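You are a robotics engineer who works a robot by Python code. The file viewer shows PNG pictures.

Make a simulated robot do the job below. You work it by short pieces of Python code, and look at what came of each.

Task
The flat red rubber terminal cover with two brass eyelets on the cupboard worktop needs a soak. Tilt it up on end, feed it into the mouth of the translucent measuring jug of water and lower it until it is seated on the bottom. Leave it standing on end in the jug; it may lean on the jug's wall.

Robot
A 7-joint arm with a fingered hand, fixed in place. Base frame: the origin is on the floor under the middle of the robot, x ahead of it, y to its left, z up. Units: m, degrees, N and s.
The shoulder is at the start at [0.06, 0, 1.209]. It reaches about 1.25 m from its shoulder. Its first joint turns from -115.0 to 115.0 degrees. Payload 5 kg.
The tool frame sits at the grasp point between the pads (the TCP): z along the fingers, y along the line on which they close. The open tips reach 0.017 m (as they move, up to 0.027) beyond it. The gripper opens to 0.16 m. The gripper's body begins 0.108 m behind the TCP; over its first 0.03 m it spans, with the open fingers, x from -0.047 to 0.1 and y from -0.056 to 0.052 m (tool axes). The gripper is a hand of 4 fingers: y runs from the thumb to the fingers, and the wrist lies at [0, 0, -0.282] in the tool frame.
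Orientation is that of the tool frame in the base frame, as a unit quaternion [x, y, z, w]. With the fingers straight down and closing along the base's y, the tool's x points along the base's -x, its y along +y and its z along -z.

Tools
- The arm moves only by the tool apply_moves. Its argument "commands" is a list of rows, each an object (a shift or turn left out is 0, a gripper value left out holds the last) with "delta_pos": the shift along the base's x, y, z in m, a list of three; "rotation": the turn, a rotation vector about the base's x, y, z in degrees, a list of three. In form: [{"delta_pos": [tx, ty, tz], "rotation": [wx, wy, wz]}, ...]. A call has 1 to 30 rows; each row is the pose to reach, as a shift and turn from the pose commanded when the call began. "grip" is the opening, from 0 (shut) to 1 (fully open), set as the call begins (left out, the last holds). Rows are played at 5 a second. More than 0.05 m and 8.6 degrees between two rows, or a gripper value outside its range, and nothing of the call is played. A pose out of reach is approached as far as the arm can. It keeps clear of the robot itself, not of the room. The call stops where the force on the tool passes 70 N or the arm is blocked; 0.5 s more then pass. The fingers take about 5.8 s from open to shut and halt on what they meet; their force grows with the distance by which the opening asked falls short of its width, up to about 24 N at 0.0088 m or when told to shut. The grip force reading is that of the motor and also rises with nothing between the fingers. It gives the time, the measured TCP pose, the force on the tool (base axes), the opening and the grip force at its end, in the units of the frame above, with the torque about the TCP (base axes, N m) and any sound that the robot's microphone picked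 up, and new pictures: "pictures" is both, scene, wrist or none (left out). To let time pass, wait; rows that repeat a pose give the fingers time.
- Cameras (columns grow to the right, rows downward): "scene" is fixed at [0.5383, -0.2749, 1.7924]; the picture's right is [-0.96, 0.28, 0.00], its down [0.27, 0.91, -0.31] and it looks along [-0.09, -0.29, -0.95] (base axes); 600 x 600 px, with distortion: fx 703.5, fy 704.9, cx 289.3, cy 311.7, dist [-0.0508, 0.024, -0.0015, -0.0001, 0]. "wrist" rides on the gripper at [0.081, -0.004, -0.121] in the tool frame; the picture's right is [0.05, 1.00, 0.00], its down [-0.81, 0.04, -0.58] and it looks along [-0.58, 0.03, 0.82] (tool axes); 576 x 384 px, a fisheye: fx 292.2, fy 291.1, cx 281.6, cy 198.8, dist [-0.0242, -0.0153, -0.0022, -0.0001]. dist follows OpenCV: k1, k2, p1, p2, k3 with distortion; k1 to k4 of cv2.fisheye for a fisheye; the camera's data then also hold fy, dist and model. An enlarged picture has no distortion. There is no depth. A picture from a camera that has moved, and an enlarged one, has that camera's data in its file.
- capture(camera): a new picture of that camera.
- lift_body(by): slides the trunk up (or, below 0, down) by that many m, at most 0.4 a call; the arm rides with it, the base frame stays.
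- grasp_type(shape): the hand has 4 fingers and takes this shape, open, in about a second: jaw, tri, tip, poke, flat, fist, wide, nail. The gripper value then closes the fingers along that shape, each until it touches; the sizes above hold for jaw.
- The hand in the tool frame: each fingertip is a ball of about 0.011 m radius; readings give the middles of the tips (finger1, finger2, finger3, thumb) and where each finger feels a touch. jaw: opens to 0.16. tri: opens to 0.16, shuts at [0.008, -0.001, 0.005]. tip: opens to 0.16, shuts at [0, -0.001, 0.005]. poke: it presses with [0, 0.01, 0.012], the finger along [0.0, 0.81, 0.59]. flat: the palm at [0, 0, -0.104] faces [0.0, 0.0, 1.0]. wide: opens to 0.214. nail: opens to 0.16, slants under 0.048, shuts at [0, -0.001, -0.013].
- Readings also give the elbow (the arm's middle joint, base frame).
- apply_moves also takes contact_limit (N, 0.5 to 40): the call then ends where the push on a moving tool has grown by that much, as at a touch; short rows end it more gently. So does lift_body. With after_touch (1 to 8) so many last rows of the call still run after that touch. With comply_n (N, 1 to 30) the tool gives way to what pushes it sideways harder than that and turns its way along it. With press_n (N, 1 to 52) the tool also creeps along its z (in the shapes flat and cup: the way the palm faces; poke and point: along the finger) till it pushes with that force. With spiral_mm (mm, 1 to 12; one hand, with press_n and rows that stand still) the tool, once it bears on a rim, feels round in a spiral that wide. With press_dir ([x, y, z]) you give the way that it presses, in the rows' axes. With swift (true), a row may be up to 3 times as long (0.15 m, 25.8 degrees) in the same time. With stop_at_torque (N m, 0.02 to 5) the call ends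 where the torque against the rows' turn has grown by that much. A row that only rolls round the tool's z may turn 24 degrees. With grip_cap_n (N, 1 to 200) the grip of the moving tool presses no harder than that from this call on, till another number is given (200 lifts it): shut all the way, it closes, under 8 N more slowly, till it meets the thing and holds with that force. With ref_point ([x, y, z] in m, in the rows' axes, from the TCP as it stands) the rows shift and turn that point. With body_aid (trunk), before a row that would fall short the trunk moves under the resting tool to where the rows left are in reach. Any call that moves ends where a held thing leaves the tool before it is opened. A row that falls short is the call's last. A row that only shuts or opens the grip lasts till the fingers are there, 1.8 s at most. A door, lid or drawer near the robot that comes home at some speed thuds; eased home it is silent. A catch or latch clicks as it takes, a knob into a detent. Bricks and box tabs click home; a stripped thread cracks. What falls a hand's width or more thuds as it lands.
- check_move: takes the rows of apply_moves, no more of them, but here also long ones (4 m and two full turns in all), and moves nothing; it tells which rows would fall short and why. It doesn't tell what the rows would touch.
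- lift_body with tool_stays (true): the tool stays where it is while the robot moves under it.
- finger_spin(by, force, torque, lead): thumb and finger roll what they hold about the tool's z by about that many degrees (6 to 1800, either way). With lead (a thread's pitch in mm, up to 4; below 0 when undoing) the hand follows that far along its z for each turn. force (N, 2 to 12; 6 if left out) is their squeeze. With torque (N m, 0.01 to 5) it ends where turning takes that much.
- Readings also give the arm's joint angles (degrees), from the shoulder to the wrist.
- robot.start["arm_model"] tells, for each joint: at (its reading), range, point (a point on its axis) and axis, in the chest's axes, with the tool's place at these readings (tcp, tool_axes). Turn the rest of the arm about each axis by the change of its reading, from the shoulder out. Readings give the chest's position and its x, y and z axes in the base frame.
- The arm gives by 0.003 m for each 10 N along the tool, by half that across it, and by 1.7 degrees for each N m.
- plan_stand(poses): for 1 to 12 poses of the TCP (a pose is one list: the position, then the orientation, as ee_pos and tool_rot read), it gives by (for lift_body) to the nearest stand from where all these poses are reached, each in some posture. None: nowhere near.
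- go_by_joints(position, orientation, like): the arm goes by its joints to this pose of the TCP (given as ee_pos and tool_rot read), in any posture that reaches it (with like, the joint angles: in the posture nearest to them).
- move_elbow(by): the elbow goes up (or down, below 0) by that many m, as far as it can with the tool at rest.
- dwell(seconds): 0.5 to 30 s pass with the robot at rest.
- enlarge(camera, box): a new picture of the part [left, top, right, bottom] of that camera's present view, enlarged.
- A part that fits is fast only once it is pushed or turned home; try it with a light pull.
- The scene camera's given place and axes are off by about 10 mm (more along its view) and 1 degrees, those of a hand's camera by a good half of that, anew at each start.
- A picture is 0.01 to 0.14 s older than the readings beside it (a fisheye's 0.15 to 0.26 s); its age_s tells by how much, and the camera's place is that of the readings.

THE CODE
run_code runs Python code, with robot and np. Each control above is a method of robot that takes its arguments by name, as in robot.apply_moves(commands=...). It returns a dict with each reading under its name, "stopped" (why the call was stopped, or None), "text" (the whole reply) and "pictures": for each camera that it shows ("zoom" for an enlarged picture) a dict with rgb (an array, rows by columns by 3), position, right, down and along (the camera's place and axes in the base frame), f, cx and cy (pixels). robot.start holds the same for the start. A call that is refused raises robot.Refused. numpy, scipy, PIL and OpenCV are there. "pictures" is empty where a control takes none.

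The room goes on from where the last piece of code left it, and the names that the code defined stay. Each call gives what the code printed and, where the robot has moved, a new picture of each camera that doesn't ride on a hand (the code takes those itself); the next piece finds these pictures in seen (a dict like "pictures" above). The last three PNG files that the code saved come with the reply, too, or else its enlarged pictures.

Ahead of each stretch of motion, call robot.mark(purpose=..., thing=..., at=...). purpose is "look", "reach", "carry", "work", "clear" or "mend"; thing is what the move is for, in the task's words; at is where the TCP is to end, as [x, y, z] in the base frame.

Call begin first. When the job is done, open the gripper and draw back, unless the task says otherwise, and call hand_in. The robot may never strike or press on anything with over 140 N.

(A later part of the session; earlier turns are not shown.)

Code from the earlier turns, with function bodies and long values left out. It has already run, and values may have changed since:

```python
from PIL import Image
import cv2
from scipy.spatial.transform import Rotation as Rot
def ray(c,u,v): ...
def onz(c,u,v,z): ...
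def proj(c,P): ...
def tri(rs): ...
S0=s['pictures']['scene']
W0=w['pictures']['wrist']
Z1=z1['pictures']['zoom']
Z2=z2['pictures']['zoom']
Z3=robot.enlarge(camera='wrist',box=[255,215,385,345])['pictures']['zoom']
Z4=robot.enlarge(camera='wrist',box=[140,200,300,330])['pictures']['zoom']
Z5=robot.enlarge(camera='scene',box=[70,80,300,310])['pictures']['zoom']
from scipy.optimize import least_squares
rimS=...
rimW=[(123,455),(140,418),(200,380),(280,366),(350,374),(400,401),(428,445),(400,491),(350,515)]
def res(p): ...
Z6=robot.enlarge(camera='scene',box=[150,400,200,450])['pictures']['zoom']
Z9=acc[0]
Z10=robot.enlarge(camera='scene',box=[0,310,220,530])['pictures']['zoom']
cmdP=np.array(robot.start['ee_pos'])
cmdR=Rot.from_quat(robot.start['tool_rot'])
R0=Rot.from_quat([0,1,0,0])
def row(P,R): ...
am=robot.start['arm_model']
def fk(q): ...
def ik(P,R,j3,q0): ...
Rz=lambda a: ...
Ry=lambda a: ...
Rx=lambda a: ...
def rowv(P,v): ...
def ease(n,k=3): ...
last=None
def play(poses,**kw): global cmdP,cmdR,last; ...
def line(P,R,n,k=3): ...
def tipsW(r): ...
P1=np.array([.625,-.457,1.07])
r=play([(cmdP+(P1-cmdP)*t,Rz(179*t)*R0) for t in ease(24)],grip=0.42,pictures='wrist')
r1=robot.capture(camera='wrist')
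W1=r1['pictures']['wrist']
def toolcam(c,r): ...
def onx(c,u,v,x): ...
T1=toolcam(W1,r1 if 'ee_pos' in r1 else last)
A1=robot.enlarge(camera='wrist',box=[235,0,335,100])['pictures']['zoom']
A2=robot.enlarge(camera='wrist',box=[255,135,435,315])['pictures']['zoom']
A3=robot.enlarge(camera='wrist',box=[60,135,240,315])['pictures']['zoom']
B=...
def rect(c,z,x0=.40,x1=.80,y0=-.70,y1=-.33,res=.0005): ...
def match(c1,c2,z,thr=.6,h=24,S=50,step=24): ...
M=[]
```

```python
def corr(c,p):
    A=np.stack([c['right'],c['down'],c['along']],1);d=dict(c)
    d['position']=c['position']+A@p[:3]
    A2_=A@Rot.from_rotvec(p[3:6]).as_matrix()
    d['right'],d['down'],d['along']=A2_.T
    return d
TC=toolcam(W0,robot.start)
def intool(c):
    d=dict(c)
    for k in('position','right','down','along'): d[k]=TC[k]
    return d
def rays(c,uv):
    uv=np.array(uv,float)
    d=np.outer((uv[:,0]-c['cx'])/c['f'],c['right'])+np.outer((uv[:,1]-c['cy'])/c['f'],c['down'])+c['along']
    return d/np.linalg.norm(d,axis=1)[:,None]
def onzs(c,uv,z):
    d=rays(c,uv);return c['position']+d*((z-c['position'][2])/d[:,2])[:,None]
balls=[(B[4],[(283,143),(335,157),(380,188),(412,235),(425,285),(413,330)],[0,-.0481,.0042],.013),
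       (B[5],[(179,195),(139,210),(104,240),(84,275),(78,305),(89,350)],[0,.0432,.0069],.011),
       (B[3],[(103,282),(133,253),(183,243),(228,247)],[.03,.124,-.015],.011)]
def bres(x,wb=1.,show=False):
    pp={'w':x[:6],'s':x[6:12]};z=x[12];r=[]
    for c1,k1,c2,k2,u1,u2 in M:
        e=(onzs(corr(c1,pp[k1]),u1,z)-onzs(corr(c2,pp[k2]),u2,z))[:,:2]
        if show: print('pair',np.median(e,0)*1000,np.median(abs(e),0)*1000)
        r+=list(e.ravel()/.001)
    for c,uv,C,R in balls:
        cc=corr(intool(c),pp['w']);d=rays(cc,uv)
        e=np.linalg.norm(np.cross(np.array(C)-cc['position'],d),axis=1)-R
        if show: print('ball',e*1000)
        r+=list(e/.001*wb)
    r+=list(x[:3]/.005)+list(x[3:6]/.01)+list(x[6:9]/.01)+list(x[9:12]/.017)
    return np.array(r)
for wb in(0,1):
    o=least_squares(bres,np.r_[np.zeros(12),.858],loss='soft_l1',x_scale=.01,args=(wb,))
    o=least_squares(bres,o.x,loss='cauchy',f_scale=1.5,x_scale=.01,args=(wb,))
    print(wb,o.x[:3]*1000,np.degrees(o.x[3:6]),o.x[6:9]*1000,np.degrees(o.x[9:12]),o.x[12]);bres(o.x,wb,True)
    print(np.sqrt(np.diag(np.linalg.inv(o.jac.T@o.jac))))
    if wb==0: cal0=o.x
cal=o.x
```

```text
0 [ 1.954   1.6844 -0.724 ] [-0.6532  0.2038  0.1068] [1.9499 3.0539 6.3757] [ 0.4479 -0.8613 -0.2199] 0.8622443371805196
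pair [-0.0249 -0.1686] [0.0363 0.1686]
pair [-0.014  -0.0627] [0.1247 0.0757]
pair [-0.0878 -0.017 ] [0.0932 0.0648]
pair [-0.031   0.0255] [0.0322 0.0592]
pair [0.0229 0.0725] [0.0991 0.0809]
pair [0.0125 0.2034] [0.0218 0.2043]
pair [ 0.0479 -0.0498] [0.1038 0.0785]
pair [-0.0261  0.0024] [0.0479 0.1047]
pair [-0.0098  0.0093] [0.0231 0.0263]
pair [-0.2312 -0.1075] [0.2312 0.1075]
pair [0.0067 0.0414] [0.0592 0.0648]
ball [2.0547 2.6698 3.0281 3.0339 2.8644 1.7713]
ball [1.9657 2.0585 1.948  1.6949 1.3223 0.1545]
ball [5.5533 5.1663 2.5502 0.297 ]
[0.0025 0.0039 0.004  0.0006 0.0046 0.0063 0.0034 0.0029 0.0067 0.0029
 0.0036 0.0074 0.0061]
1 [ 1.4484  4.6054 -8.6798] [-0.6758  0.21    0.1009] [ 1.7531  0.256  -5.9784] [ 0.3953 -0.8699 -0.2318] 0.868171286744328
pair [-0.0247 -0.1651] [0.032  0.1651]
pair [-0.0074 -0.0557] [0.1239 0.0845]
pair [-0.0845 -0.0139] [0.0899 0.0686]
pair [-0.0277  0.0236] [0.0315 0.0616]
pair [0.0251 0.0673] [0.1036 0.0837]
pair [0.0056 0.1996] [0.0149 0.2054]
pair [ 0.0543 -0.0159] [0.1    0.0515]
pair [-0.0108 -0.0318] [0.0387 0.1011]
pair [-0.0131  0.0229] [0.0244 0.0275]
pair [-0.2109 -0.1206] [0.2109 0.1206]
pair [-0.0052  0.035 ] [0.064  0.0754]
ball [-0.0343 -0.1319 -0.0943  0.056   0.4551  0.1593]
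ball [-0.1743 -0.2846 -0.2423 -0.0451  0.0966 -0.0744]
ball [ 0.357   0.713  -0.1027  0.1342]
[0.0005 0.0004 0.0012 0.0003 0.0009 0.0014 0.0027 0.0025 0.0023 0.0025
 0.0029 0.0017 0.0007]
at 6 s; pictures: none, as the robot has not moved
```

```python
cw=lambda c:corr(c,cal[:6]);cs=lambda c:corr(c,cal[6:12]);zt=cal[12]
from scipy import ndimage as ndi
def eyelets(c):
    a=c['rgb'].astype(float);m=((a[...,1]/(a[...,2]+1))>1.6)&(a[...,1]>35)
    m=ndi.binary_fill_holes(ndi.binary_closing(m,iterations=2));l,n=ndi.label(m)
    return [ndi.center_of_mass(l==i+1)[::-1] for i in range(n) if (l==i+1).sum()>500]
print(eyelets(A1),eyelets(Z1),eyelets(Z6))
eA,eZ=eyelets(A1),eyelets(Z1)
print('mid eyelet',tri([ray(cw(A1),*eA[0]),ray(cs(Z1),*eZ[1])]),tri([ray(cw(A1),*eA[0]),ray(cs(Z1),*eZ[1]),ray(cw(Z9),342,271)]))
print('end eyelet',tri([ray(cw(A1),*eA[1]),ray(cs(Z1),*eZ[0])]))
def outline(c):
    a=c['rgb'].astype(float);m=(a[...,0]-a[...,2])>45
    m=ndi.binary_fill_holes(ndi.binary_closing(m,iterations=1));l,n=ndi.label(m);m=l==(np.argmax(np.bincount(l.ravel())[1:])+1)
    return cv2.findContours(m.astype(np.uint8),cv2.RETR_EXTERNAL,cv2.CHAIN_APPROX_NONE)[0][0][:,0]
for c in(cs(Z1),cw(A1)):
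    P=onzs(c,outline(c),zt+.004);print(cv2.minAreaRect((P[:,:2]*1000).astype(np.float32)))
rimA=[(106,370),(115,335),(140,298),(112,405),(135,437),(180,461),(240,470),(300,466),(350,451),(395,428)]
def res(p):
    r=[]
    for c,pts in((cs(Z2),rimS[:10]+rimS[11:12]),(cw(Z3),rimW),(cw(A2),rimA)):
        r+=list(np.linalg.norm(onzs(c,pts,p[2])[:,:2]-p[:2],axis=1)-p[3])
    return r
f=least_squares(res,[.5,-.5,1.0,.06]);print('rim',f.x,np.round(f.fun*1000,1));jug=f.x
print('spout',onz(cs(Z2),52,270,jug[2]))
baseP=np.r_[onzs(cw(Z3),[(141,165),(165,130),(200,110),(245,102),(290,108)],zt),onzs(cs(Z2),[(230,478),(280,484),(330,470)],zt),onzs(cw(A2),[(116,125),(150,80),(190,58),(230,53),(280,66)],zt)]
f=least_squares(lambda p:np.linalg.norm(baseP[:,:2]-p[:2],axis=1)-p[2],[.5,-.5,.05]);print('base',f.x,np.round(f.fun*1000,1))
bb=np.r_[onzs(cs(Z10),[(333,205),(310,268),(250,297)],zt+.005),onzs(cw(A1),[(480,0),(505,60),(540,103),(575,127)],zt+.005)]
f=least_squares(lambda p:np.linalg.norm(bb[:,:2]-p[:2],axis=1)-p[2],[.75,-.53,.05]);print('bottle',f.x,np.round(f.fun*1000,1))
T1=cw(intool(W1))
for n,(u,v,x) in dict(thD=(328,347,.014),thDout=(281,358,.014),thP=(200,438,.016),thPout=(145,460,.014),fD=(785,362,.012),fDout=(822,372,.012),fP=(865,460,.012),f1D=(1010,313,.042),f1P=(1012,382,.042),f1M=(885,625,.043)).items():
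    print(n,onx(T1,u/2,v/2,x))
```

```text
[(np.float64(278.7048351648352), np.float64(204.8643956043956)), (np.float64(270.16587011526565), np.float64(398.35310655046385))] [(np.float64(463.4681238615665), np.float64(253.02513661202187)), (np.float64(315.7886765236206), np.float64(292.56148575549946))] [(np.float64(272.33353968057446), np.float64(312.39853906153274))]
mid eyelet (array([ 0.6966, -0.4591,  0.8763]), [np.float64(3.542488040244023e-05), np.float64(3.542488040222743e-05)]) (array([ 0.6965, -0.4589,  0.8771]), [np.float64(0.00020486298866122758), np.float64(9.831519896362002e-05), np.float64(0.00022732175753188566)])
end eyelet (array([ 0.6564, -0.4584,  0.8767]), [np.float64(2.530056777036221e-05), np.float64(2.5300567770579675e-05)])
((701.1651611328125, -459.1698913574219), (41.50825119018555, 119.5643539428711), 89.11717224121094)
((687.5299072265625, -458.8843994140625), (41.83730697631836, 92.76947021484375), 89.11917114257812)
rim [ 0.5025 -0.532   1.014   0.0591] [-0.7 -0.   0.1 -0.5 -0.1 -0.1  0.2  0.3 -0.1  0.1 -0.7  0.6  0.4  1.2
  1.   0.1 -2.   0.1  1.3  0.4 -0.6 -1.  -0.8  0.2  1.2  0.9 -0.6 -0.5
 -0.7  0.1]
spout [ 0.5723 -0.5459  1.014 ]
base [ 0.5026 -0.5313  0.0493] [ 1.3 -0.2 -0.4 -0.8 -0.5  0.2  0.6  1.3  0.3 -1.1 -0.6 -0.6  0.5]
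bottle [ 0.7528 -0.5377  0.0415] [ 0.2  0.6 -0.  -0.2 -0.2 -0.2 -0.1]
thD [ 0.014  -0.0529 -0.0209]
thDout [ 0.014  -0.0633 -0.0262]
thP [ 0.016  -0.0683 -0.0581]
thPout [ 0.014  -0.0807 -0.064 ]
fD [ 0.012   0.0569 -0.0158]
fDout [ 0.012   0.0661 -0.0194]
fP [ 0.012   0.0639 -0.0522]
f1D [ 0.042   0.1064 -0.0345]
f1P [ 0.042   0.0796 -0.0659]
f1M [ 0.043   0.0281 -0.1092]
at 6 s; pictures: none, as the robot has not moved
```

```python
im,_=rect(cs(S0),zt,.34,.86,-.66,-.16,.0005)
def px(x,y): return (int((x-.34)/.0005),int((y+.66)/.0005))
for x in np.arange(.35,.86,.05): cv2.line(im,px(x,-.66),px(x,-.16),(255,255,0),1);cv2.putText(im,'%.2f'%x,px(x,-.65),0,.5,(255,255,255))
for y in np.arange(-.65,-.16,.05): cv2.line(im,px(.34,y),px(.86,y),(255,255,0),1);cv2.putText(im,'%.2f'%y,px(.34,y),0,.5,(255,255,255))
cv2.circle(im,px(*jug[:2]),int(.0605/.0005),(0,255,0),1)
cv2.rectangle(im,px(.375,-.416),px(.495,-.374),(0,255,255),1)
Image.fromarray(im).save('map.png')
print('edge',onz(cs(S0),418,599,zt),onz(cs(Z2),561,599,zt),onz(cw(Z3),560,52,zt),onz(cw(A2),0,267,zt),onz(cw(A3),575,257,zt),onz(cw(A3),0,243,zt))
print('handle tip',tri([ray(cs(Z2),500,340),ray(cw(Z3),317,82)]),'knee',tri([ray(cs(Z2),510,248),ray(cw(Z3),353,262),ray(cw(A2),192,480)]))
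RD=Rz(180)*R0
RH=Rot.from_matrix(np.array([[0,1,0],[0,0,1],[1,0,0]]).T)
RJ=Ry(90)*RH
print(RJ.as_matrix())
r=robot.check_move(commands=[row(*a) for a in [([.70,-.459,.885],RD),([.435,-.395,.885],RD),([.42,-.39,.95],RD),([.33,-.395,.872],RH),([.39,-.395,.872],RH),([.39,-.395,.92],RH),([.42,-.40,1.14],RJ),([.50,-.532,1.14],RJ),([.50,-.532,.97],RJ)]]);print(r['text'])
```

```text
edge [ 0.4145 -0.1671  0.8682] [ 0.4163 -0.4061  0.8682] [ 0.4156 -0.3949  0.8682] [ 0.4184 -0.4239  0.8682] [ 0.4176 -0.4029  0.8682] [ 0.4179 -0.0044  0.8682]
handle tip (array([ 0.4126, -0.51  ,  0.8959]), [np.float64(0.0019467835755405288), np.float64(0.001946783575540311)]) knee (array([ 0.4103, -0.5151,  0.9942]), [np.float64(0.0013891288961564044), np.float64(0.0014126760169655397), np.float64(0.0016773223925169137)])
[[ 0.  1.  0.]
 [ 1.  0.  0.]
 [ 0.  0. -1.]]
would fall short: row 4, 5 (row 4: joint 4 at its end (1 is at the shoulder); short by 0.074 m and 74.0 degrees; another posture of the arm reaches the last pose; with body_aid the robot looks for a place from which the rows are in reach)
fingertips at the last pose, as now bent (base frame): [[0.624, -0.502, 0.986], [0.543, -0.532, 0.964], [0.624, -0.562, 0.986], [0.453, -0.532, 0.967]]
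at 6 s; pictures: scene, map.png
```

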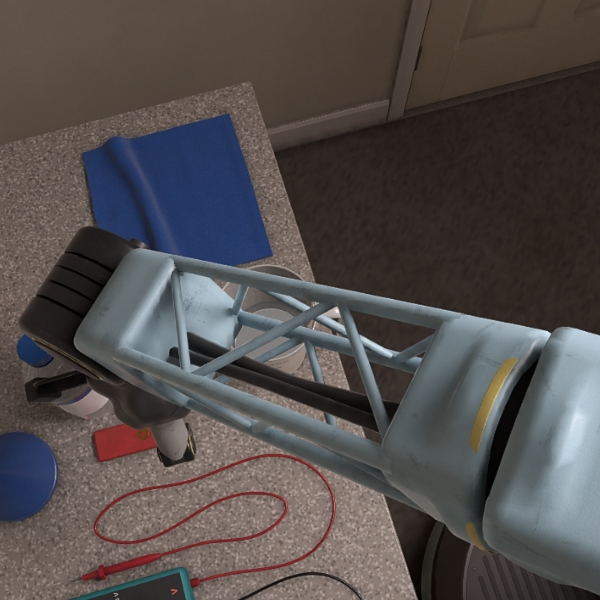

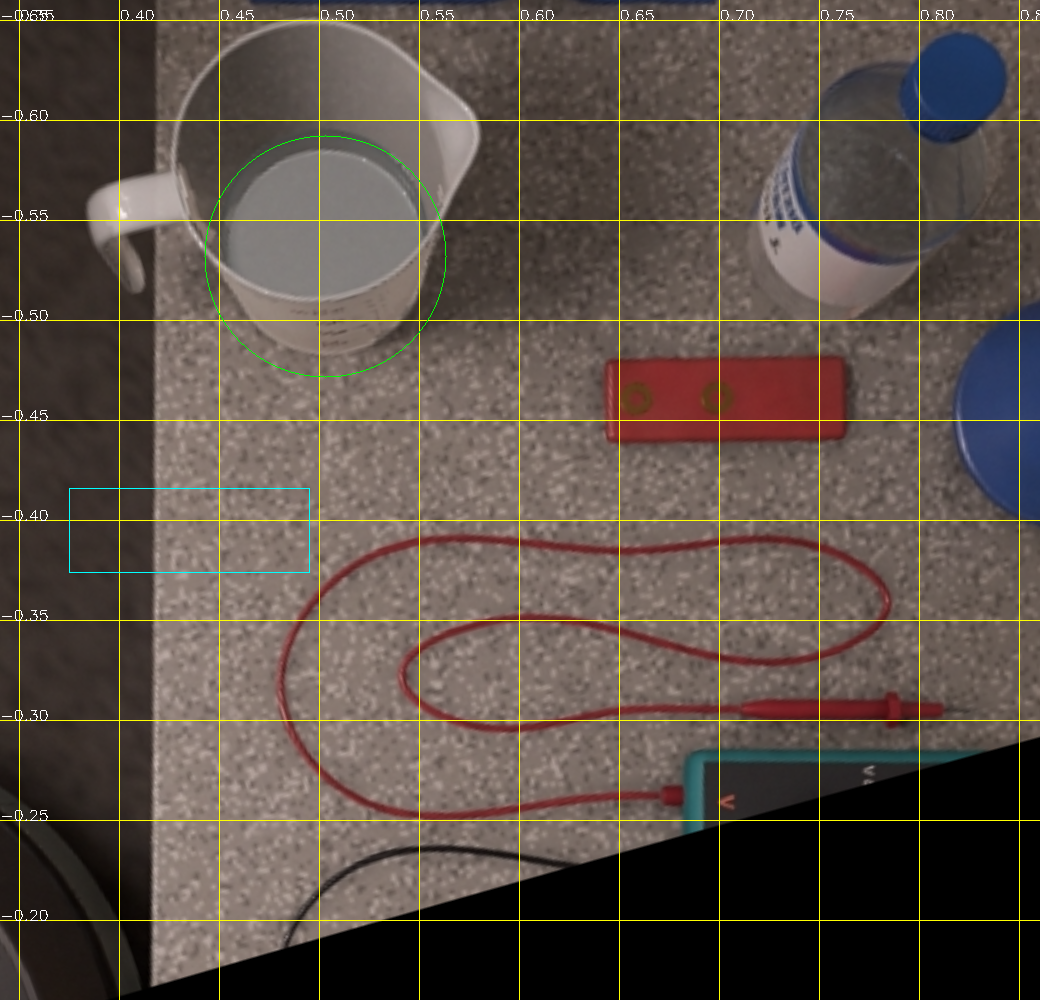

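```python
for j4 in(120,130,140,147):
    q=np.array(am['at']);q[3]=j4;pts=fk(q)[2];print(j4,np.linalg.norm(pts[5]-pts[1]))
def turnpath(t,sw): return Rx(sw*np.sin(np.pi*t))*Ry(-90*t)*Rz(90*t)*RD
for sw in(0,20,30):
    ps=[([.70,-.459,.885],RD),([.435,-.395,.885],RD),([.43,-.39,.92],RD)]
    ps+=[(np.array([.43,-.39,.92])+t*np.array([-.085,0,-.048]),turnpath(t,sw)) for t in np.linspace(.125,1,8)]
    ps+=[([.39,-.395,.872],RH),([.39,-.395,.90],RH)]
    ps+=[(np.array([.39,-.395,.90])+t*np.array([.09,-.02,.24]),Rx(sw*np.sin(np.pi*t))*Ry(90*t)*RH) for t in np.linspace(.125,1,8)]
    ps+=[([.50,-.532,1.14],RJ),([.50,-.532,.97],RJ)]
    print(sw,[round(float(np.linalg.norm(np.array(P)+R.apply([0,0,-.282])-[.06,0,1.209])),2) for P,R in ps])
    print(robot.check_move(commands=[row(*a) for a in ps])['text'])
print(robot.plan_stand(poses=[list(map(float,P))+R.as_quat().tolist() for P,R in ps[::2]])['text'])
```

```text
120 0.5558578518585259
130 0.48531062686260246
140 0.4111624118947699
147 0.3574479942975145
0 [0.79, 0.55, 0.54, 0.5, 0.46, 0.44, 0.43, 0.43, 0.45, 0.48, 0.52, 0.52, 0.5, 0.46, 0.43, 0.43, 0.44, 0.47, 0.52, 0.57, 0.63, 0.72, 0.69]
every row is in reach
fingertips at the last pose, as now bent (base frame): [[0.624, -0.502, 0.986], [0.543, -0.532, 0.964], [0.624, -0.562, 0.986], [0.453, -0.532, 0.967]]
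20 [0.79, 0.55, 0.54, 0.52, 0.52, 0.51, 0.49, 0.48, 0.47, 0.48, 0.52, 0.52, 0.5, 0.47, 0.46, 0.48, 0.5, 0.54, 0.57, 0.6, 0.63, 0.72, 0.69]
would fall short: row 11, 12, 13, 14 (row 11: joint 6, 7 at its end (1 is at the shoulder); short by 0.011 m and 20.0 degrees; another posture of the arm reaches the last pose; with body_aid the robot looks for a place from which the rows are in reach)
fingertips at the last pose, as now bent (base frame): [[0.624, -0.502, 0.986], [0.543, -0.532, 0.964], [0.624, -0.562, 0.986], [0.453, -0.532, 0.967]]
30 [0.79, 0.55, 0.54, 0.54, 0.54, 0.54, 0.53, 0.5, 0.49, 0.49, 0.52, 0.52, 0.5, 0.47, 0.47, 0.5, 0.53, 0.57, 0.59, 0.61, 0.63, 0.72, 0.69]
would fall short: row 11, 12, 13, 14 (row 11: joint 6, 7 at its end (1 is at the shoulder); short by 0.009 m and 20.0 degrees; another posture of the arm reaches the last pose; with body_aid the robot looks for a place from which the rows are in reach)
fingertips at the last pose, as now bent (base frame): [[0.624, -0.502, 0.986], [0.543, -0.532, 0.964], [0.624, -0.562, 0.986], [0.453, -0.532, 0.967]]
by: 0.0
at 6 s; pictures: scene
```

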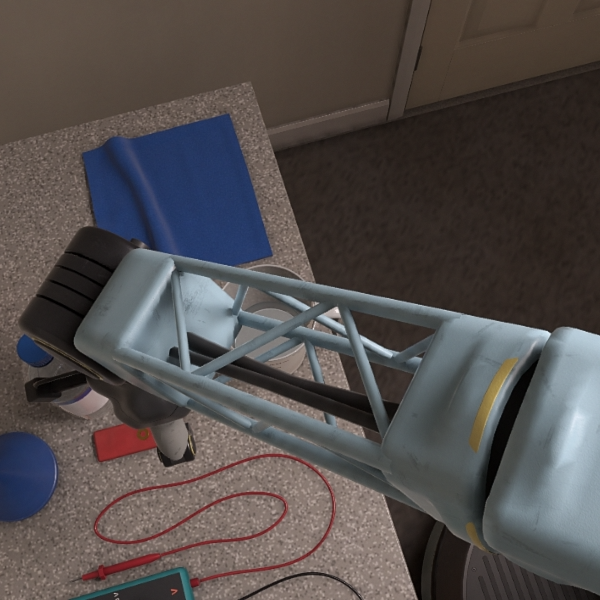

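```python
print('cap top',tri([ray(cs(Z10),98,101),(np.array([.7528,-.5377,0]),np.array([0,0,1.]))]))
print('shoulder',tri([ray(cs(Z10),150,152),(np.array([.7528,-.5377,0]),np.array([0,0,1.]))]))
fu=onzs(cs(Z10),[(0,341),(55,330),(120,355),(160,440),(140,515),(80,565),(10,575)],zt+.005)
f=least_squares(lambda p:np.linalg.norm(fu[:,:2]-p[:2],axis=1)-p[2],[.88,-.45,.06]);print('funnel',f.x,np.round(f.fun*1000,1));fun=f.x
def seg(a,b,r,n=5): return [np.r_[np.array(a)+(np.array(b)-np.array(a))*t,r] for t in np.linspace(0,1,n)]
def handpts(w):
    d=(w-.066)/2;S=[]
    for x in(.03,-.03):
        ch=[(x,.028,-.109),(x,.08,-.066),(x,.106,-.035),(x,.124,-.015)]
        for i in range(3): S+=seg(ch[i],ch[i+1],(.015,.013,.011)[i])
    ch=[(0,.028,-.109),(0,.064+.45*d,-.052),(0,.057+.8*d,-.016),(0,.043+d,.007)]
    for i in range(3): S+=seg(ch[i],ch[i+1],(.014,.012,.011)[i])
    ch=[(0,-.035,-.12),(0,-.068+.45*d*-1,-.058),(0,-.053-.8*d,-.021),(0,-.048-d,.004)]
    for i in range(3): S+=seg(ch[i],ch[i+1],(.016,.014,.013)[i])
    for z in(-.113,-.135,-.162):
        for x in(-.045,.045): S+=seg((x,-.051,z),(x,.047,z),.005,7)
    for z in(-.17,-.2,-.24,-.28): S+=[np.array([0,0,z,.055])]
    S+=[np.array([.085,-.004,-.128,.022])]
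    return np.array(S)
def cyl(Q,c,R,top):
    dr=np.linalg.norm(Q[:,:2]-c,axis=1)-R;dz=Q[:,2]-top
    return np.where((dr>0)&(dz>0),np.hypot(dr,dz),np.maximum(dr,dz))
def clear(P,R,w):
    S=handpts(w);Q=np.array(P)+R.apply(S[:,:3]);r=S[:,3];b=np.array([.7528,-.5377])
    bo=np.minimum.reduce([cyl(Q,b,.044,1.055),cyl(Q,b,.034,1.075),cyl(Q,b,.021,1.12)])
    ju=np.minimum.reduce([cyl(Q,jug[:2],.0605,1.016),cyl(Q,np.array([.557,-.543]),.017,1.016),cyl(Q,np.array([.415,-.515]),.016,1.005),cyl(Q,np.array([.435,-.519]),.014,1.005)])
    fn=np.minimum.reduce([cyl(Q,fun[:2],fun[2]-k*.005,zt+.012+k*.006) for k in range(8)])
    tb=np.where(Q[:,0]>.417,Q[:,2]-zt,np.where(Q[:,2]>zt,np.hypot(Q[:,0]-.417,Q[:,2]-zt),.417-Q[:,0]))
    return np.round([(a-r).min()*1000 for a in(bo,ju,fn,tb)])
RG=Rz(-.9)*Rx(-14)*RJ
PG=np.array([.686,-.4575,zt+.018])
PA=PG-RG.apply([0,0,.035])
def bez(C,t):
    C=[np.array(c,float) for c in C]
    while len(C)>1: C=[a+(b-a)*t for a,b in zip(C[:-1],C[1:])]
    return C[0]
rv=(RG*cmdR.inv()).as_rotvec()
def ss(t,a,b):
    u=np.clip((t-a)/(b-a),0,1);return .5*u+.5*u*u*(3-2*u)
path=[(bez([cmdP,[.625,-.36,1.08],[.686,-.40,1.06],PA],t),Rot.from_rotvec(rv*ss(t,.03,.72))*cmdR) for t in ease(22)]
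for P,R in path+[(PG,RG)]: print(P,clear(P,R,.16))
print(robot.check_move(commands=[row(*a) for a in path+[(PG,RG),([.6,-.425,.89],RG),([.435,-.42,.89],RG)]])['text'])
```

```text
cap top (array([ 0.7525, -0.5379,  1.0856]), [np.float64(0.0003265417305803904), np.float64(0.0003265417305804462)])
shoulder (array([ 0.7542, -0.5366,  1.016 ]), [np.float64(0.0017829828932086386), np.float64(0.0017829828932087617)])
funnel [ 0.8723 -0.4516  0.0582] [ 0.8  0.1 -1.1 -0.3  1.4  0.1 -0.9]
[ 0.625  -0.4532  1.0704] [ 60.  57. 263. 184.]
[ 0.6253 -0.4461  1.071 ] [ 56.  59. 263. 185.]
[ 0.6261 -0.4365  1.0718] [ 48.  65. 257. 186.]
[ 0.6279 -0.4255  1.0722] [ 35.  75. 245. 185.]
[ 0.6304 -0.4165  1.0719] [ 21.  85. 230. 184.]
[ 0.6336 -0.4094  1.0709] [ 11.  99. 214. 182.]
[ 0.6374 -0.4041  1.069 ] [  9. 116. 198. 179.]
[ 0.6415 -0.4004  1.0661] [ 18. 135. 184. 176.]
[ 0.646  -0.3983  1.0623] [  9. 142. 171. 172.]
[ 0.6507 -0.3976  1.0574] [  8. 130. 159. 168.]
[ 0.6555 -0.3983  1.0513] [ 16. 117. 150. 162.]
[ 0.6603 -0.4001  1.0439] [ 23. 103. 141. 156.]
[ 0.665  -0.4031  1.0353] [ 34.  90. 133. 148.]
[ 0.6695 -0.407   1.0252] [ 44.  79. 125. 139.]
[ 0.6737 -0.4118  1.0136] [ 49.  70. 113. 128.]
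[ 0.6774 -0.4174  1.0005] [ 46.  67. 100. 115.]
[ 0.6806 -0.4237  0.9858] [ 41.  63.  85. 100.]
[ 0.6832 -0.4304  0.9693] [34. 60. 70. 83.]
[ 0.685  -0.4377  0.9511] [27. 56. 54. 65.]
[ 0.6858 -0.4433  0.9361] [22. 52. 41. 50.]
[ 0.6861 -0.4471  0.9256] [18. 50. 33. 40.]
[ 0.6861 -0.449   0.9201] [16. 48. 28. 34.]
[ 0.686  -0.4575  0.8862] [ 8. 42.  4.  0.]
every row is in reach
fingertips at the last pose, as now bent (base frame): [[0.56, -0.389, 0.898], [0.478, -0.422, 0.884], [0.559, -0.448, 0.912], [0.388, -0.42, 0.887]]
at 6 s; pictures: scene
```

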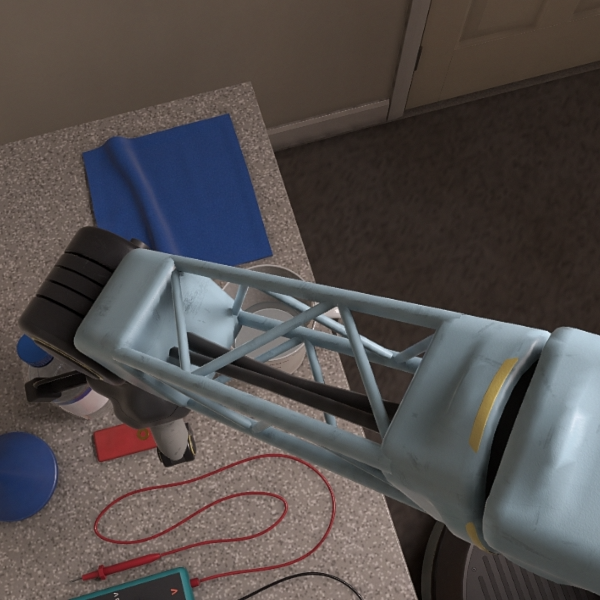

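```python
robot.mark(purpose='reach',thing='red rubber terminal cover',at=PG.tolist())
r=play(path,grip=1.0)
def look(name='w.png'):
    c=robot.capture(camera='wrist')['pictures']['wrist']
    Image.fromarray(c['rgb']).resize((1152,768),Image.LANCZOS).save(name);return c
W2=look()
C1=robot.enlarge(camera='wrist',box=[170,30,450,250])['pictures']['zoom'];Image.fromarray(C1['rgb']).save('c1.png')
C2=robot.enlarge(camera='wrist',box=[400,80,560,240])['pictures']['zoom'];Image.fromarray(C2['rgb']).save('c2.png')
print(tipsW(r))
```

```text
Traceback (most recent call last):
  File "code16", line 2, in <module>
    r=play(path,grip=1.0)
  File "code8", line 9, in play
    r=robot.apply_moves(commands=[row(P,R) for P,R in poses],**kw)
Refused: row 9 steps farther than a row can; nothing moved
at 6 s; pictures: scene
```

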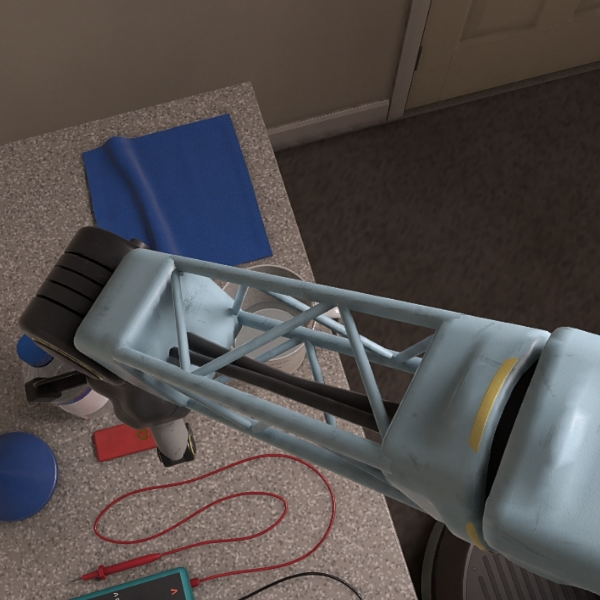

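```python
path=[(bez([cmdP,[.625,-.36,1.08],[.686,-.40,1.06],PA],t),Rot.from_rotvec(rv*ss(t,.03,.74))*cmdR) for t in ease(24)]
print(np.min([clear(P,R,.16) for P,R in path],0))
r=play(path,grip=1.0)
def look(name='w.png'):
    c=robot.capture(camera='wrist')['pictures']['wrist']
    Image.fromarray(c['rgb']).resize((1152,768),Image.LANCZOS).save(name);return c
W2=look()
C1=robot.enlarge(camera='wrist',box=[170,30,450,250])['pictures']['zoom'];Image.fromarray(C1['rgb']).save('c1.png')
C2=robot.enlarge(camera='wrist',box=[400,80,560,240])['pictures']['zoom'];Image.fromarray(C2['rgb']).save('c2.png')
print(tipsW(r))
```

```text
[ 6. 48. 28. 34.]
time: 11.5
ee_pos: [0.6882, -0.4501, 0.9223]
tool_rot: [0.708, 0.695, -0.086, 0.085]
ft_force: [0.0, -0.7, 0.6]
torque: [0.0, 0.0, -0.04]
grip_width: 0.1599
grip_force: 0.0
shape: tip
fingertips: [[0.0302, 0.1241, -0.0161], [0.0001, 0.0909, 0.006], [-0.0294, 0.124, -0.0147], [-0.0002, -0.0928, 0.0043]]
joint angles: [32.7, 47.7, 2.1, 91.1, -23.4, 36.3, -12.1]
elbow: [0.3959, -0.2167, 1.5106]
joints allow a turn about the tool's z of: [240.0, -190.0]
trunk travel left (down, up): [-0.564, 0.426]
chest position: [0.0002, -0.0007, 1.2087]
chest axes: [[1.0, 0.0, -0.0002], [0.0, 1.0, 0.0002], [0.0002, -0.0002, 1.0]]
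[[ 0.8129 -0.4192  0.9308]
 [ 0.7791 -0.4531  0.9165]
 [ 0.8117 -0.4774  0.9437]
 [ 0.5954 -0.4496  0.9181]]
at 12 s; pictures: scene, w.png, c1.png, c2.png
```

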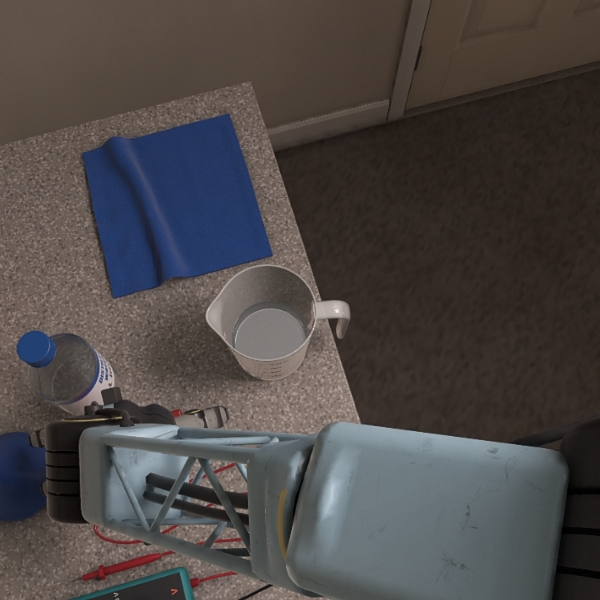

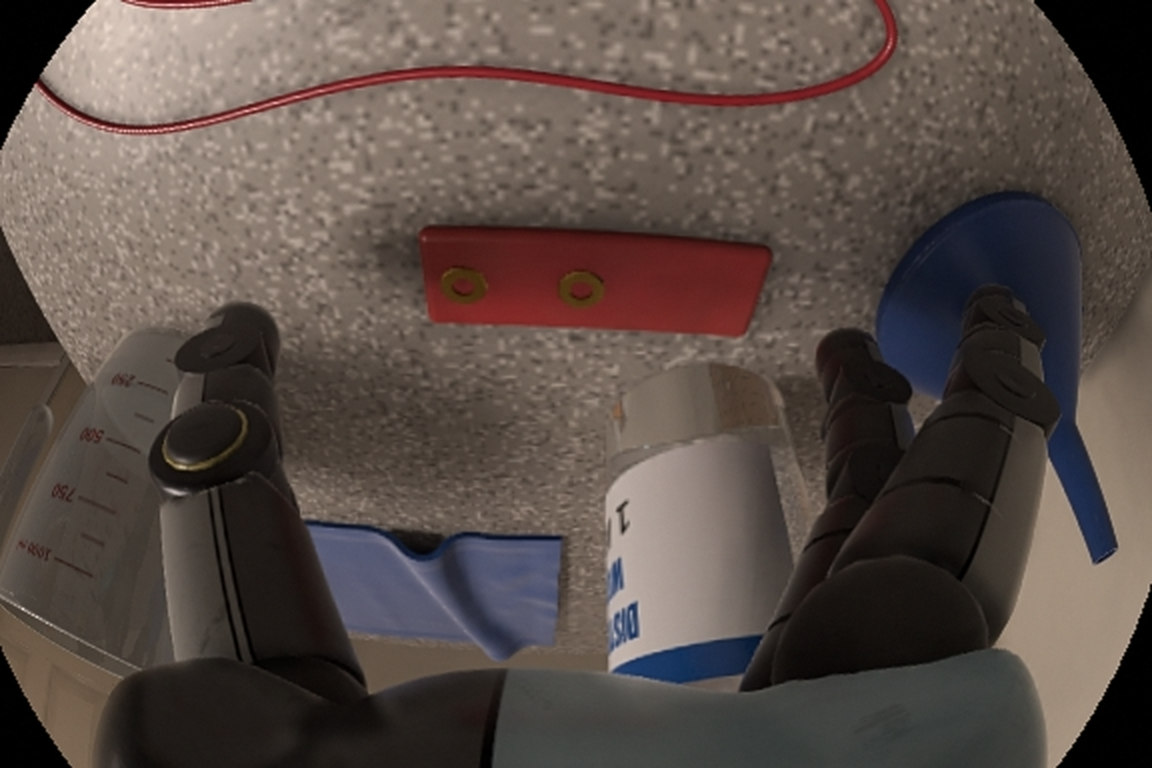

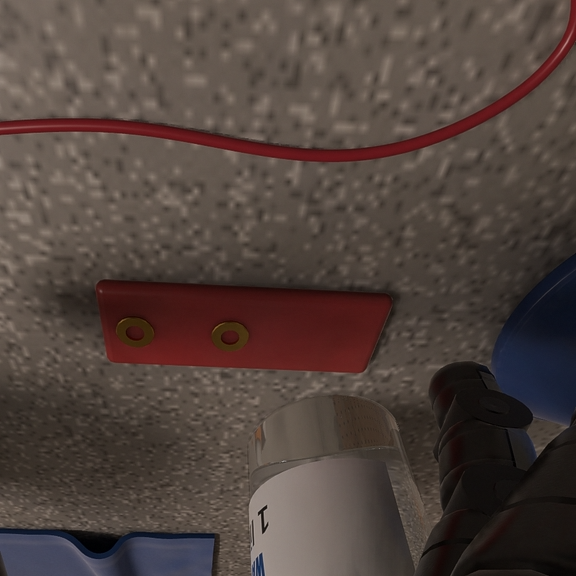

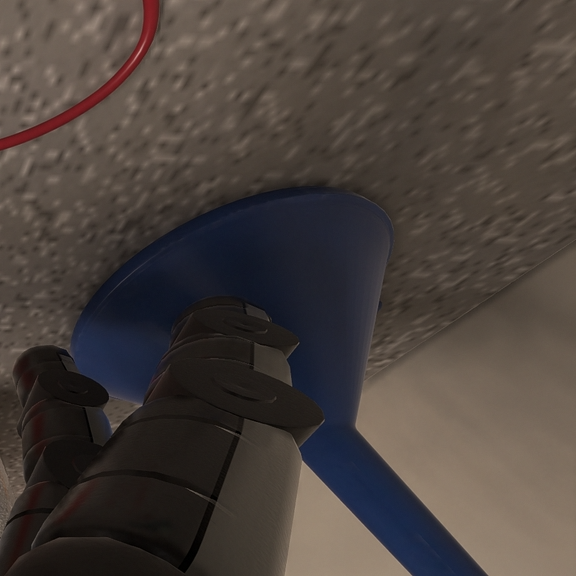

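```python
C3=robot.enlarge(camera='wrist',box=[200,45,400,245])['pictures']['zoom'];Image.fromarray(C3['rgb']).save('c3.png')
eC=sorted(eyelets(C3));print(eC)
print('end eyelet',tri([ray(cw(A1),*eA[1]),ray(cs(Z1),*eZ[0]),ray(cw(C3),*eC[0])]))
print('mid eyelet',tri([ray(cw(A1),*eA[0]),ray(cs(Z1),*eZ[1]),ray(cw(C3),*eC[1])]))
for c2,k2,cf in((Z1,'s',cs),(A1,'w',cw)):
    o=match(cw(C3),cf(c2),zt,h=16,step=16);print(len(o),np.percentile([x[2:] for x in o],[5,50,95],axis=0).round(1).tolist() if o else '')
    if o: M.append((C3,'w',c2,k2,np.array([x[0] for x in o]),np.array([x[1] for x in o])))
o=least_squares(bres,cal,loss='cauchy',f_scale=1.5,x_scale=.01);print(o.x[:3]*1000,np.degrees(o.x[3:6]),o.x[12]);cal1=o.x
def toolpose(c):
    A=np.stack([c['right'],c['down'],c['along']],1);At=np.stack([TC['right'],TC['down'],TC['along']],1)
    R=Rot.from_matrix(A@At.T);return c['position']-R.apply(TC['position']),R
print(toolpose(C3)[0],cmdP)
```

```text
[(np.float64(104.52240228789323), np.float64(313.41182078169686)), (np.float64(251.48963855421687), np.float64(319.864578313253))]
end eyelet (array([ 0.6562, -0.4582,  0.8802]), [np.float64(0.000722101352798422), np.float64(0.0005154846245641175), np.float64(0.0004966667335647948)])
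mid eyelet (array([ 0.6956, -0.4588,  0.8803]), [np.float64(0.0011116860983244525), np.float64(0.0005040139671131273), np.float64(0.0013280119070351918)])
106 [[0.9, 1.6], [1.9, 2.3], [3.0, 3.9]]
101 [[-13.0, -18.5], [1.5, 1.9], [17.5, 16.0]]
[ 4.723   3.3478 -7.6302] [-0.6158 -0.1543  0.5051] 0.8658209844889164
[ 0.6858 -0.4501  0.92  ] [ 0.6861 -0.449   0.9201]
at 12 s; pictures: c3.png
```

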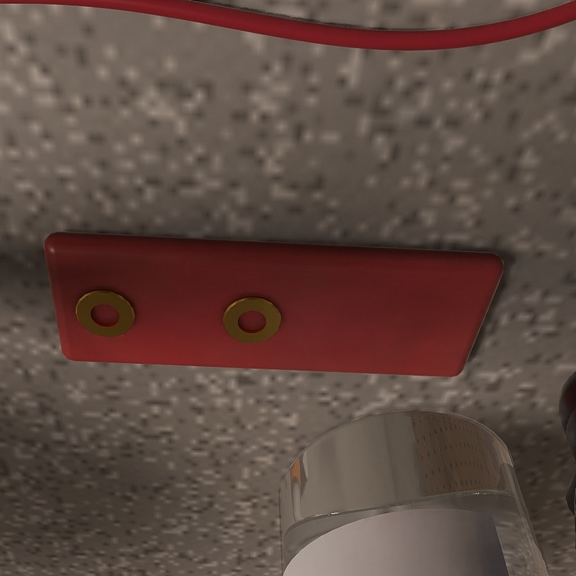

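```python
Pd=np.array([.6855,-.4585,.880])
r=play(line(Pd,RG,9,2),contact_limit=2.5)
print(tipsW(r));W3=look();print(toolpose(W3)[0])
```

```text
time: 13.9
ee_pos: [0.6852, -0.4574, 0.8894]
tool_rot: [0.709, 0.695, -0.087, 0.084]
ft_force: [-0.8, 0.3, 0.7]
torque: [-0.01, 0.08, -0.06]
grip_width: 0.1593
grip_force: 0.0
shape: tip
fingertips: [[0.0302, 0.1241, -0.0161], [0.0001, 0.0909, 0.006], [-0.0294, 0.124, -0.0147], [-0.0002, -0.0928, 0.0043]]
touch: [-, -, -, [-0.0067, -0.0931, 0.0131]]
joint angles: [32.7, 50.7, 1.3, 90.1, -23.7, 34.3, -11.8]
elbow: [0.409, -0.2201, 1.4919]
joints allow a turn about the tool's z of: [240.0, -190.0]
trunk travel left (down, up): [-0.564, 0.426]
chest position: [0.0001, -0.0005, 1.2086]
chest axes: [[1.0, 0.0, -0.0001], [0.0, 1.0, 0.0001], [0.0001, -0.0001, 1.0]]
stopped in row 8: the force on the tool changed by as much as was asked; the commanded pose now lies on the row's line, as far along as the tool got
[[ 0.81   -0.4267  0.8976]
 [ 0.776  -0.4606  0.8834]
 [ 0.8087 -0.4849  0.9105]
 [ 0.5924 -0.4568  0.8854]]
[ 0.6864 -0.4565  0.8874]
at 14 s; pictures: scene, w.png
```

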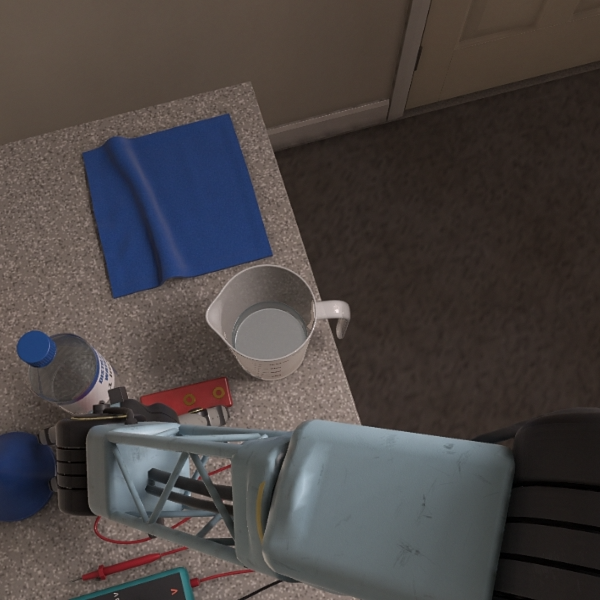

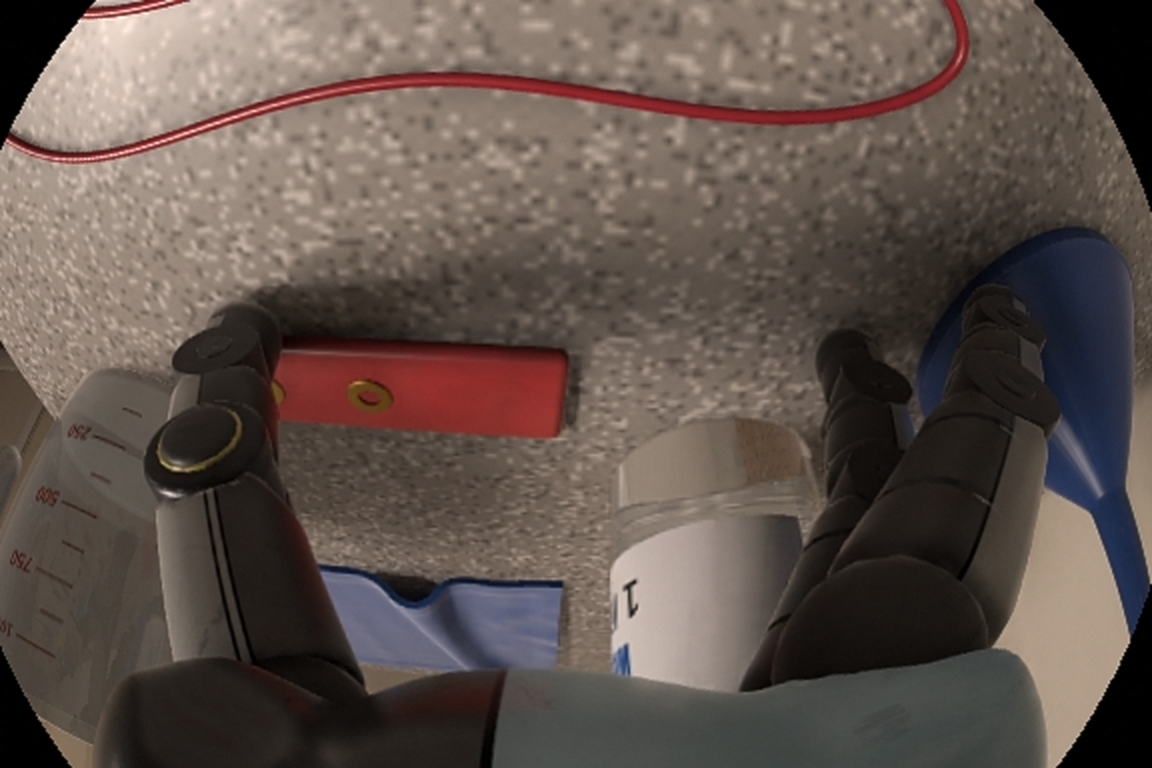

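```python
D1=robot.enlarge(camera='scene',box=[125,340,245,460])['pictures']['zoom'];Image.fromarray(D1['rgb']).save('d1.png')
D2=robot.enlarge(camera='wrist',box=[110,110,300,300])['pictures']['zoom'];Image.fromarray(D2['rgb']).save('d2.png')
D3=robot.enlarge(camera='scene',box=[190,235,370,415])['pictures']['zoom']
Image.fromarray(np.concatenate([D3['rgb'],np.clip(abs(D3['rgb'].astype(int)-Z2['rgb'])*3,0,255).astype(np.uint8)],1)).save('d3.png')
e1=sorted(eyelets(D1));e2=sorted(eyelets(D2));print(e1,e2)
print([onz(cs(D1),*e,.878) for e in e1]);print(tri([ray(cs(D1),*e1[0]),ray(cw(D2),*e2[-1])]))
print(toolpose(D2)[0])
```

```text
[(np.float64(321.7953783078643), np.float64(296.76108833395455)), (np.float64(468.56403475632794), np.float64(261.69777106157915))] [(np.float64(42.642517814726844), np.float64(336.73277909738715)), (np.float64(271.8095717884131), np.float64(266.12594458438286))]
[array([ 0.6271, -0.4863,  0.878 ]), array([ 0.587 , -0.4846,  0.878 ])]
(array([ 0.627 , -0.4861,  0.8785]), [np.float64(1.831251701436047e-05), np.float64(1.8312517014519887e-05)])
[ 0.6864 -0.4565  0.8874]
at 14 s; pictures: d1.png, d2.png, d3.png
```

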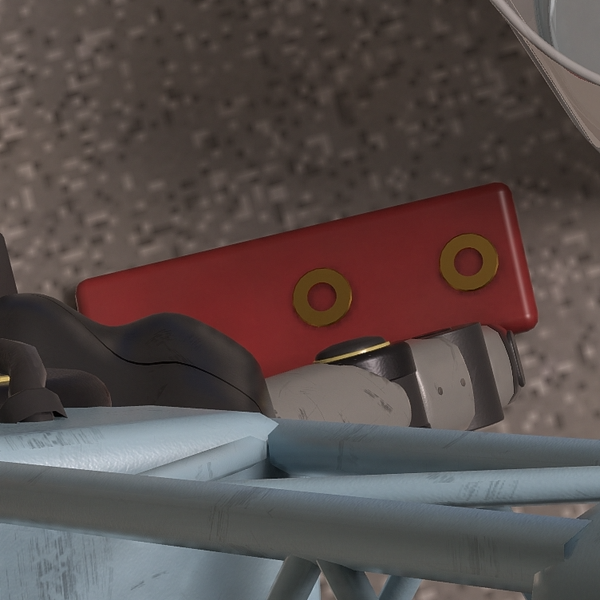

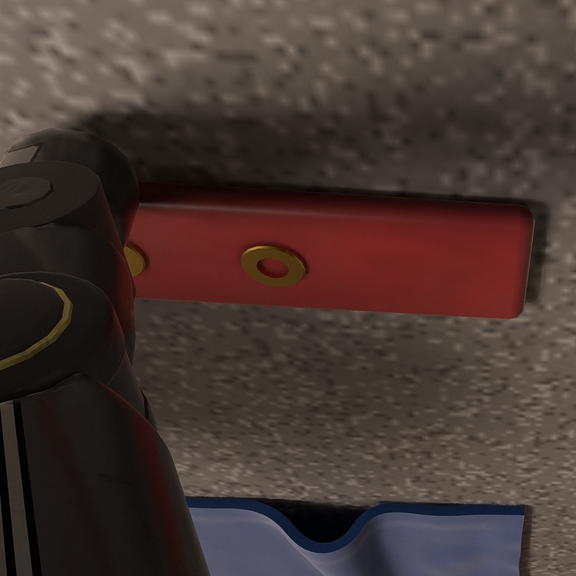

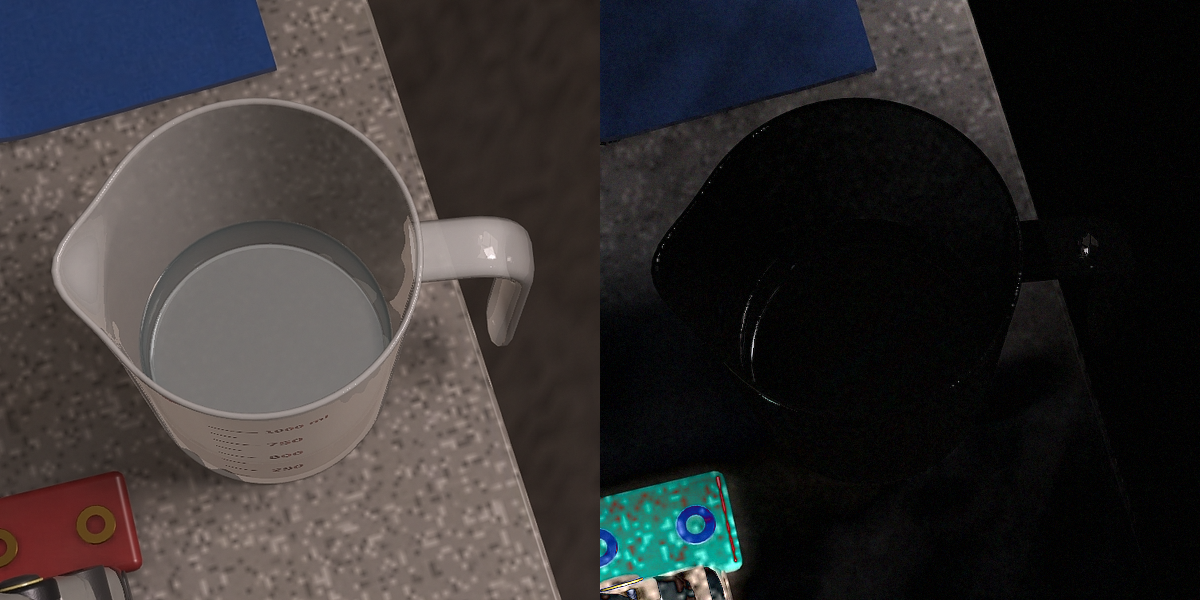

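```python
def handpts(w):
    d=(w-.066)/2;S=[]
    for x in(.03,-.03):
        ch=[(x,.028,-.109),(x,.08,-.066),(x,.106,-.035),(x,.124,-.015)]
        for i in range(3): S+=seg(ch[i],ch[i+1],(.015,.013,.011)[i])
    ch=[(0,.028,-.109),(0,.064+.25*d,-.052),(0,.057+.7*d,-.016),(0,.043+d,.007)]
    for i in range(3): S+=seg(ch[i],ch[i+1],(.014,.012,.011)[i])
    ch=[(0,-.035,-.12),(0,-.068,-.058),(0,-.053-.6*d,-.021),(0,-.048-d,.004)]
    for i in range(3): S+=seg(ch[i],ch[i+1],(.016,.014,.013)[i])
    for z in(-.113,-.135,-.162):
        for x in(-.043,.045): S+=seg((x,-.03,z),(x,.047,z),.005,7)
    S+=seg((-.01,-.028,-.135),(.01,-.028,-.135),.03,3)
    for z in(-.17,-.2,-.24,-.28): S+=[np.array([0,0,z,.05])]
    S+=[np.array([.088,-.003,-.135,.02])]
    return np.array(S)
def clear(P,R,w):
    S=handpts(w);Q=np.array(P)+R.apply(S[:,:3]);r=S[:,3];b=np.array([.7528,-.5377])
    bo=np.minimum.reduce([cyl(Q,b,.044,1.025),cyl(Q,b,.034,1.045),cyl(Q,b,.021,1.088)])
    ju=np.minimum.reduce([cyl(Q,jug[:2],.0605,1.016),cyl(Q,np.array([.557,-.543]),.017,1.016),cyl(Q,np.array([.415,-.515]),.016,1.005),cyl(Q,np.array([.435,-.519]),.014,1.005)])
    fn=np.minimum.reduce([cyl(Q,fun[:2],fun[2]-k*.005,zt+.008+k*.006) for k in range(8)])
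    tb=np.where(Q[:,0]>.417,Q[:,2]-zt,np.where(Q[:,2]>zt,np.hypot(Q[:,0]-.417,Q[:,2]-zt),.417-Q[:,0]))
    return np.round([(a-r).min()*1000 for a in(bo,ju,fn,tb)])
zt=.869
cen=np.array([.6316,-.4864])
mid=np.array([0,-.0015,.0055])
for yaw in(-2.3,-6,-10):
    for pit in(8,12,16):
        R=Rz(yaw)*Ry(pit)*R0;P=np.r_[cen,zt+.012]-R.apply(mid);print(yaw,pit,clear(P,R,.06))
cmdP,cmdR=toolpose(D2)[0],RG
RG2=Rz(-6)*Ry(12)*R0;PG2=np.r_[cen,zt+.012]-RG2.apply(mid);PA2=PG2+[0,0,.016]
rv=(RG2*cmdR.inv()).as_rotvec();print(np.degrees(rv))
path=[(bez([cmdP,cmdP+[0,.004,.05],[.645,-.46,.925],PA2+[0,0,.015],PA2],t),Rot.from_rotvec(rv*ss(t,.08,.92))*cmdR) for t in ease(20)]
for i,(P,R) in enumerate(path): print(P,clear(P,R,max(.06,.16-.0055*max(0,i-2))))
print(robot.check_move(commands=[row(*a) for a in path+[(PG2,RG2),([.6,-.385,.9],RG2),([.435,-.40,.886],RG2)]])['text'])
```

```text
-2.3 8 [ 15.   3. 146.  -0.]
-2.3 12 [  6.  13. 141.  -0.]
-2.3 16 [ -2.  22. 135.  -0.]
-6 8 [ 16.   6. 140.  -0.]
-6 12 [  7.  14. 136.  -0.]
-6 16 [ -2.  24. 130.  -0.]
-10 8 [ 17.   8. 132.  -0.]
-10 12 [  8.  17. 129.  -0.]
-10 16 [ -2.  25. 125.  -0.]
[21.3297 18.9041 83.3238]
[ 0.6863 -0.4563  0.8903] [ 9. 44.  9.  3.]
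[ 0.6859 -0.4559  0.8955] [10. 43. 13.  9.]
[ 0.6847 -0.4556  0.9023] [10. 42. 18. 15.]
[ 0.6819 -0.4557  0.9095] [14. 39. 28. 21.]
[ 0.6782 -0.4563  0.9149] [18. 34. 32. 25.]
[ 0.6738 -0.4573  0.9187] [22. 29. 34. 28.]
[ 0.669  -0.4588  0.9212] [27. 25. 39. 29.]
[ 0.664  -0.4608  0.9225] [30. 22. 45. 30.]
[ 0.659  -0.4631  0.9228] [31. 21. 54. 30.]
[ 0.6542 -0.4657  0.9224] [31. 19. 64. 29.]
[ 0.6496 -0.4686  0.9214] [29. 19. 76. 29.]
[ 0.6455 -0.4716  0.9199] [27. 21. 90. 28.]
[ 0.6419 -0.4745  0.9179] [ 24.  25. 104.  27.]
[ 0.6388 -0.4774  0.9157] [ 21.  29. 117.  26.]
[ 0.6364 -0.4801  0.9131] [ 17.  33. 129.  24.]
[ 0.6346 -0.4823  0.9104] [ 13.  35. 137.  23.]
[ 0.6335 -0.484   0.9074] [  8.  31. 143.  20.]
[ 0.633  -0.4847  0.9049] [  7.  28. 143.  18.]
[ 0.6329 -0.485   0.9033] [  7.  27. 142.  16.]
[ 0.6329 -0.485   0.9024] [  7.  26. 142.  16.]
every row is in reach
fingertips at the last pose, as now bent (base frame): [[0.421, -0.274, 0.908], [0.443, -0.309, 0.882], [0.48, -0.28, 0.896], [0.424, -0.492, 0.884]]
at 14 s; pictures: scene
```

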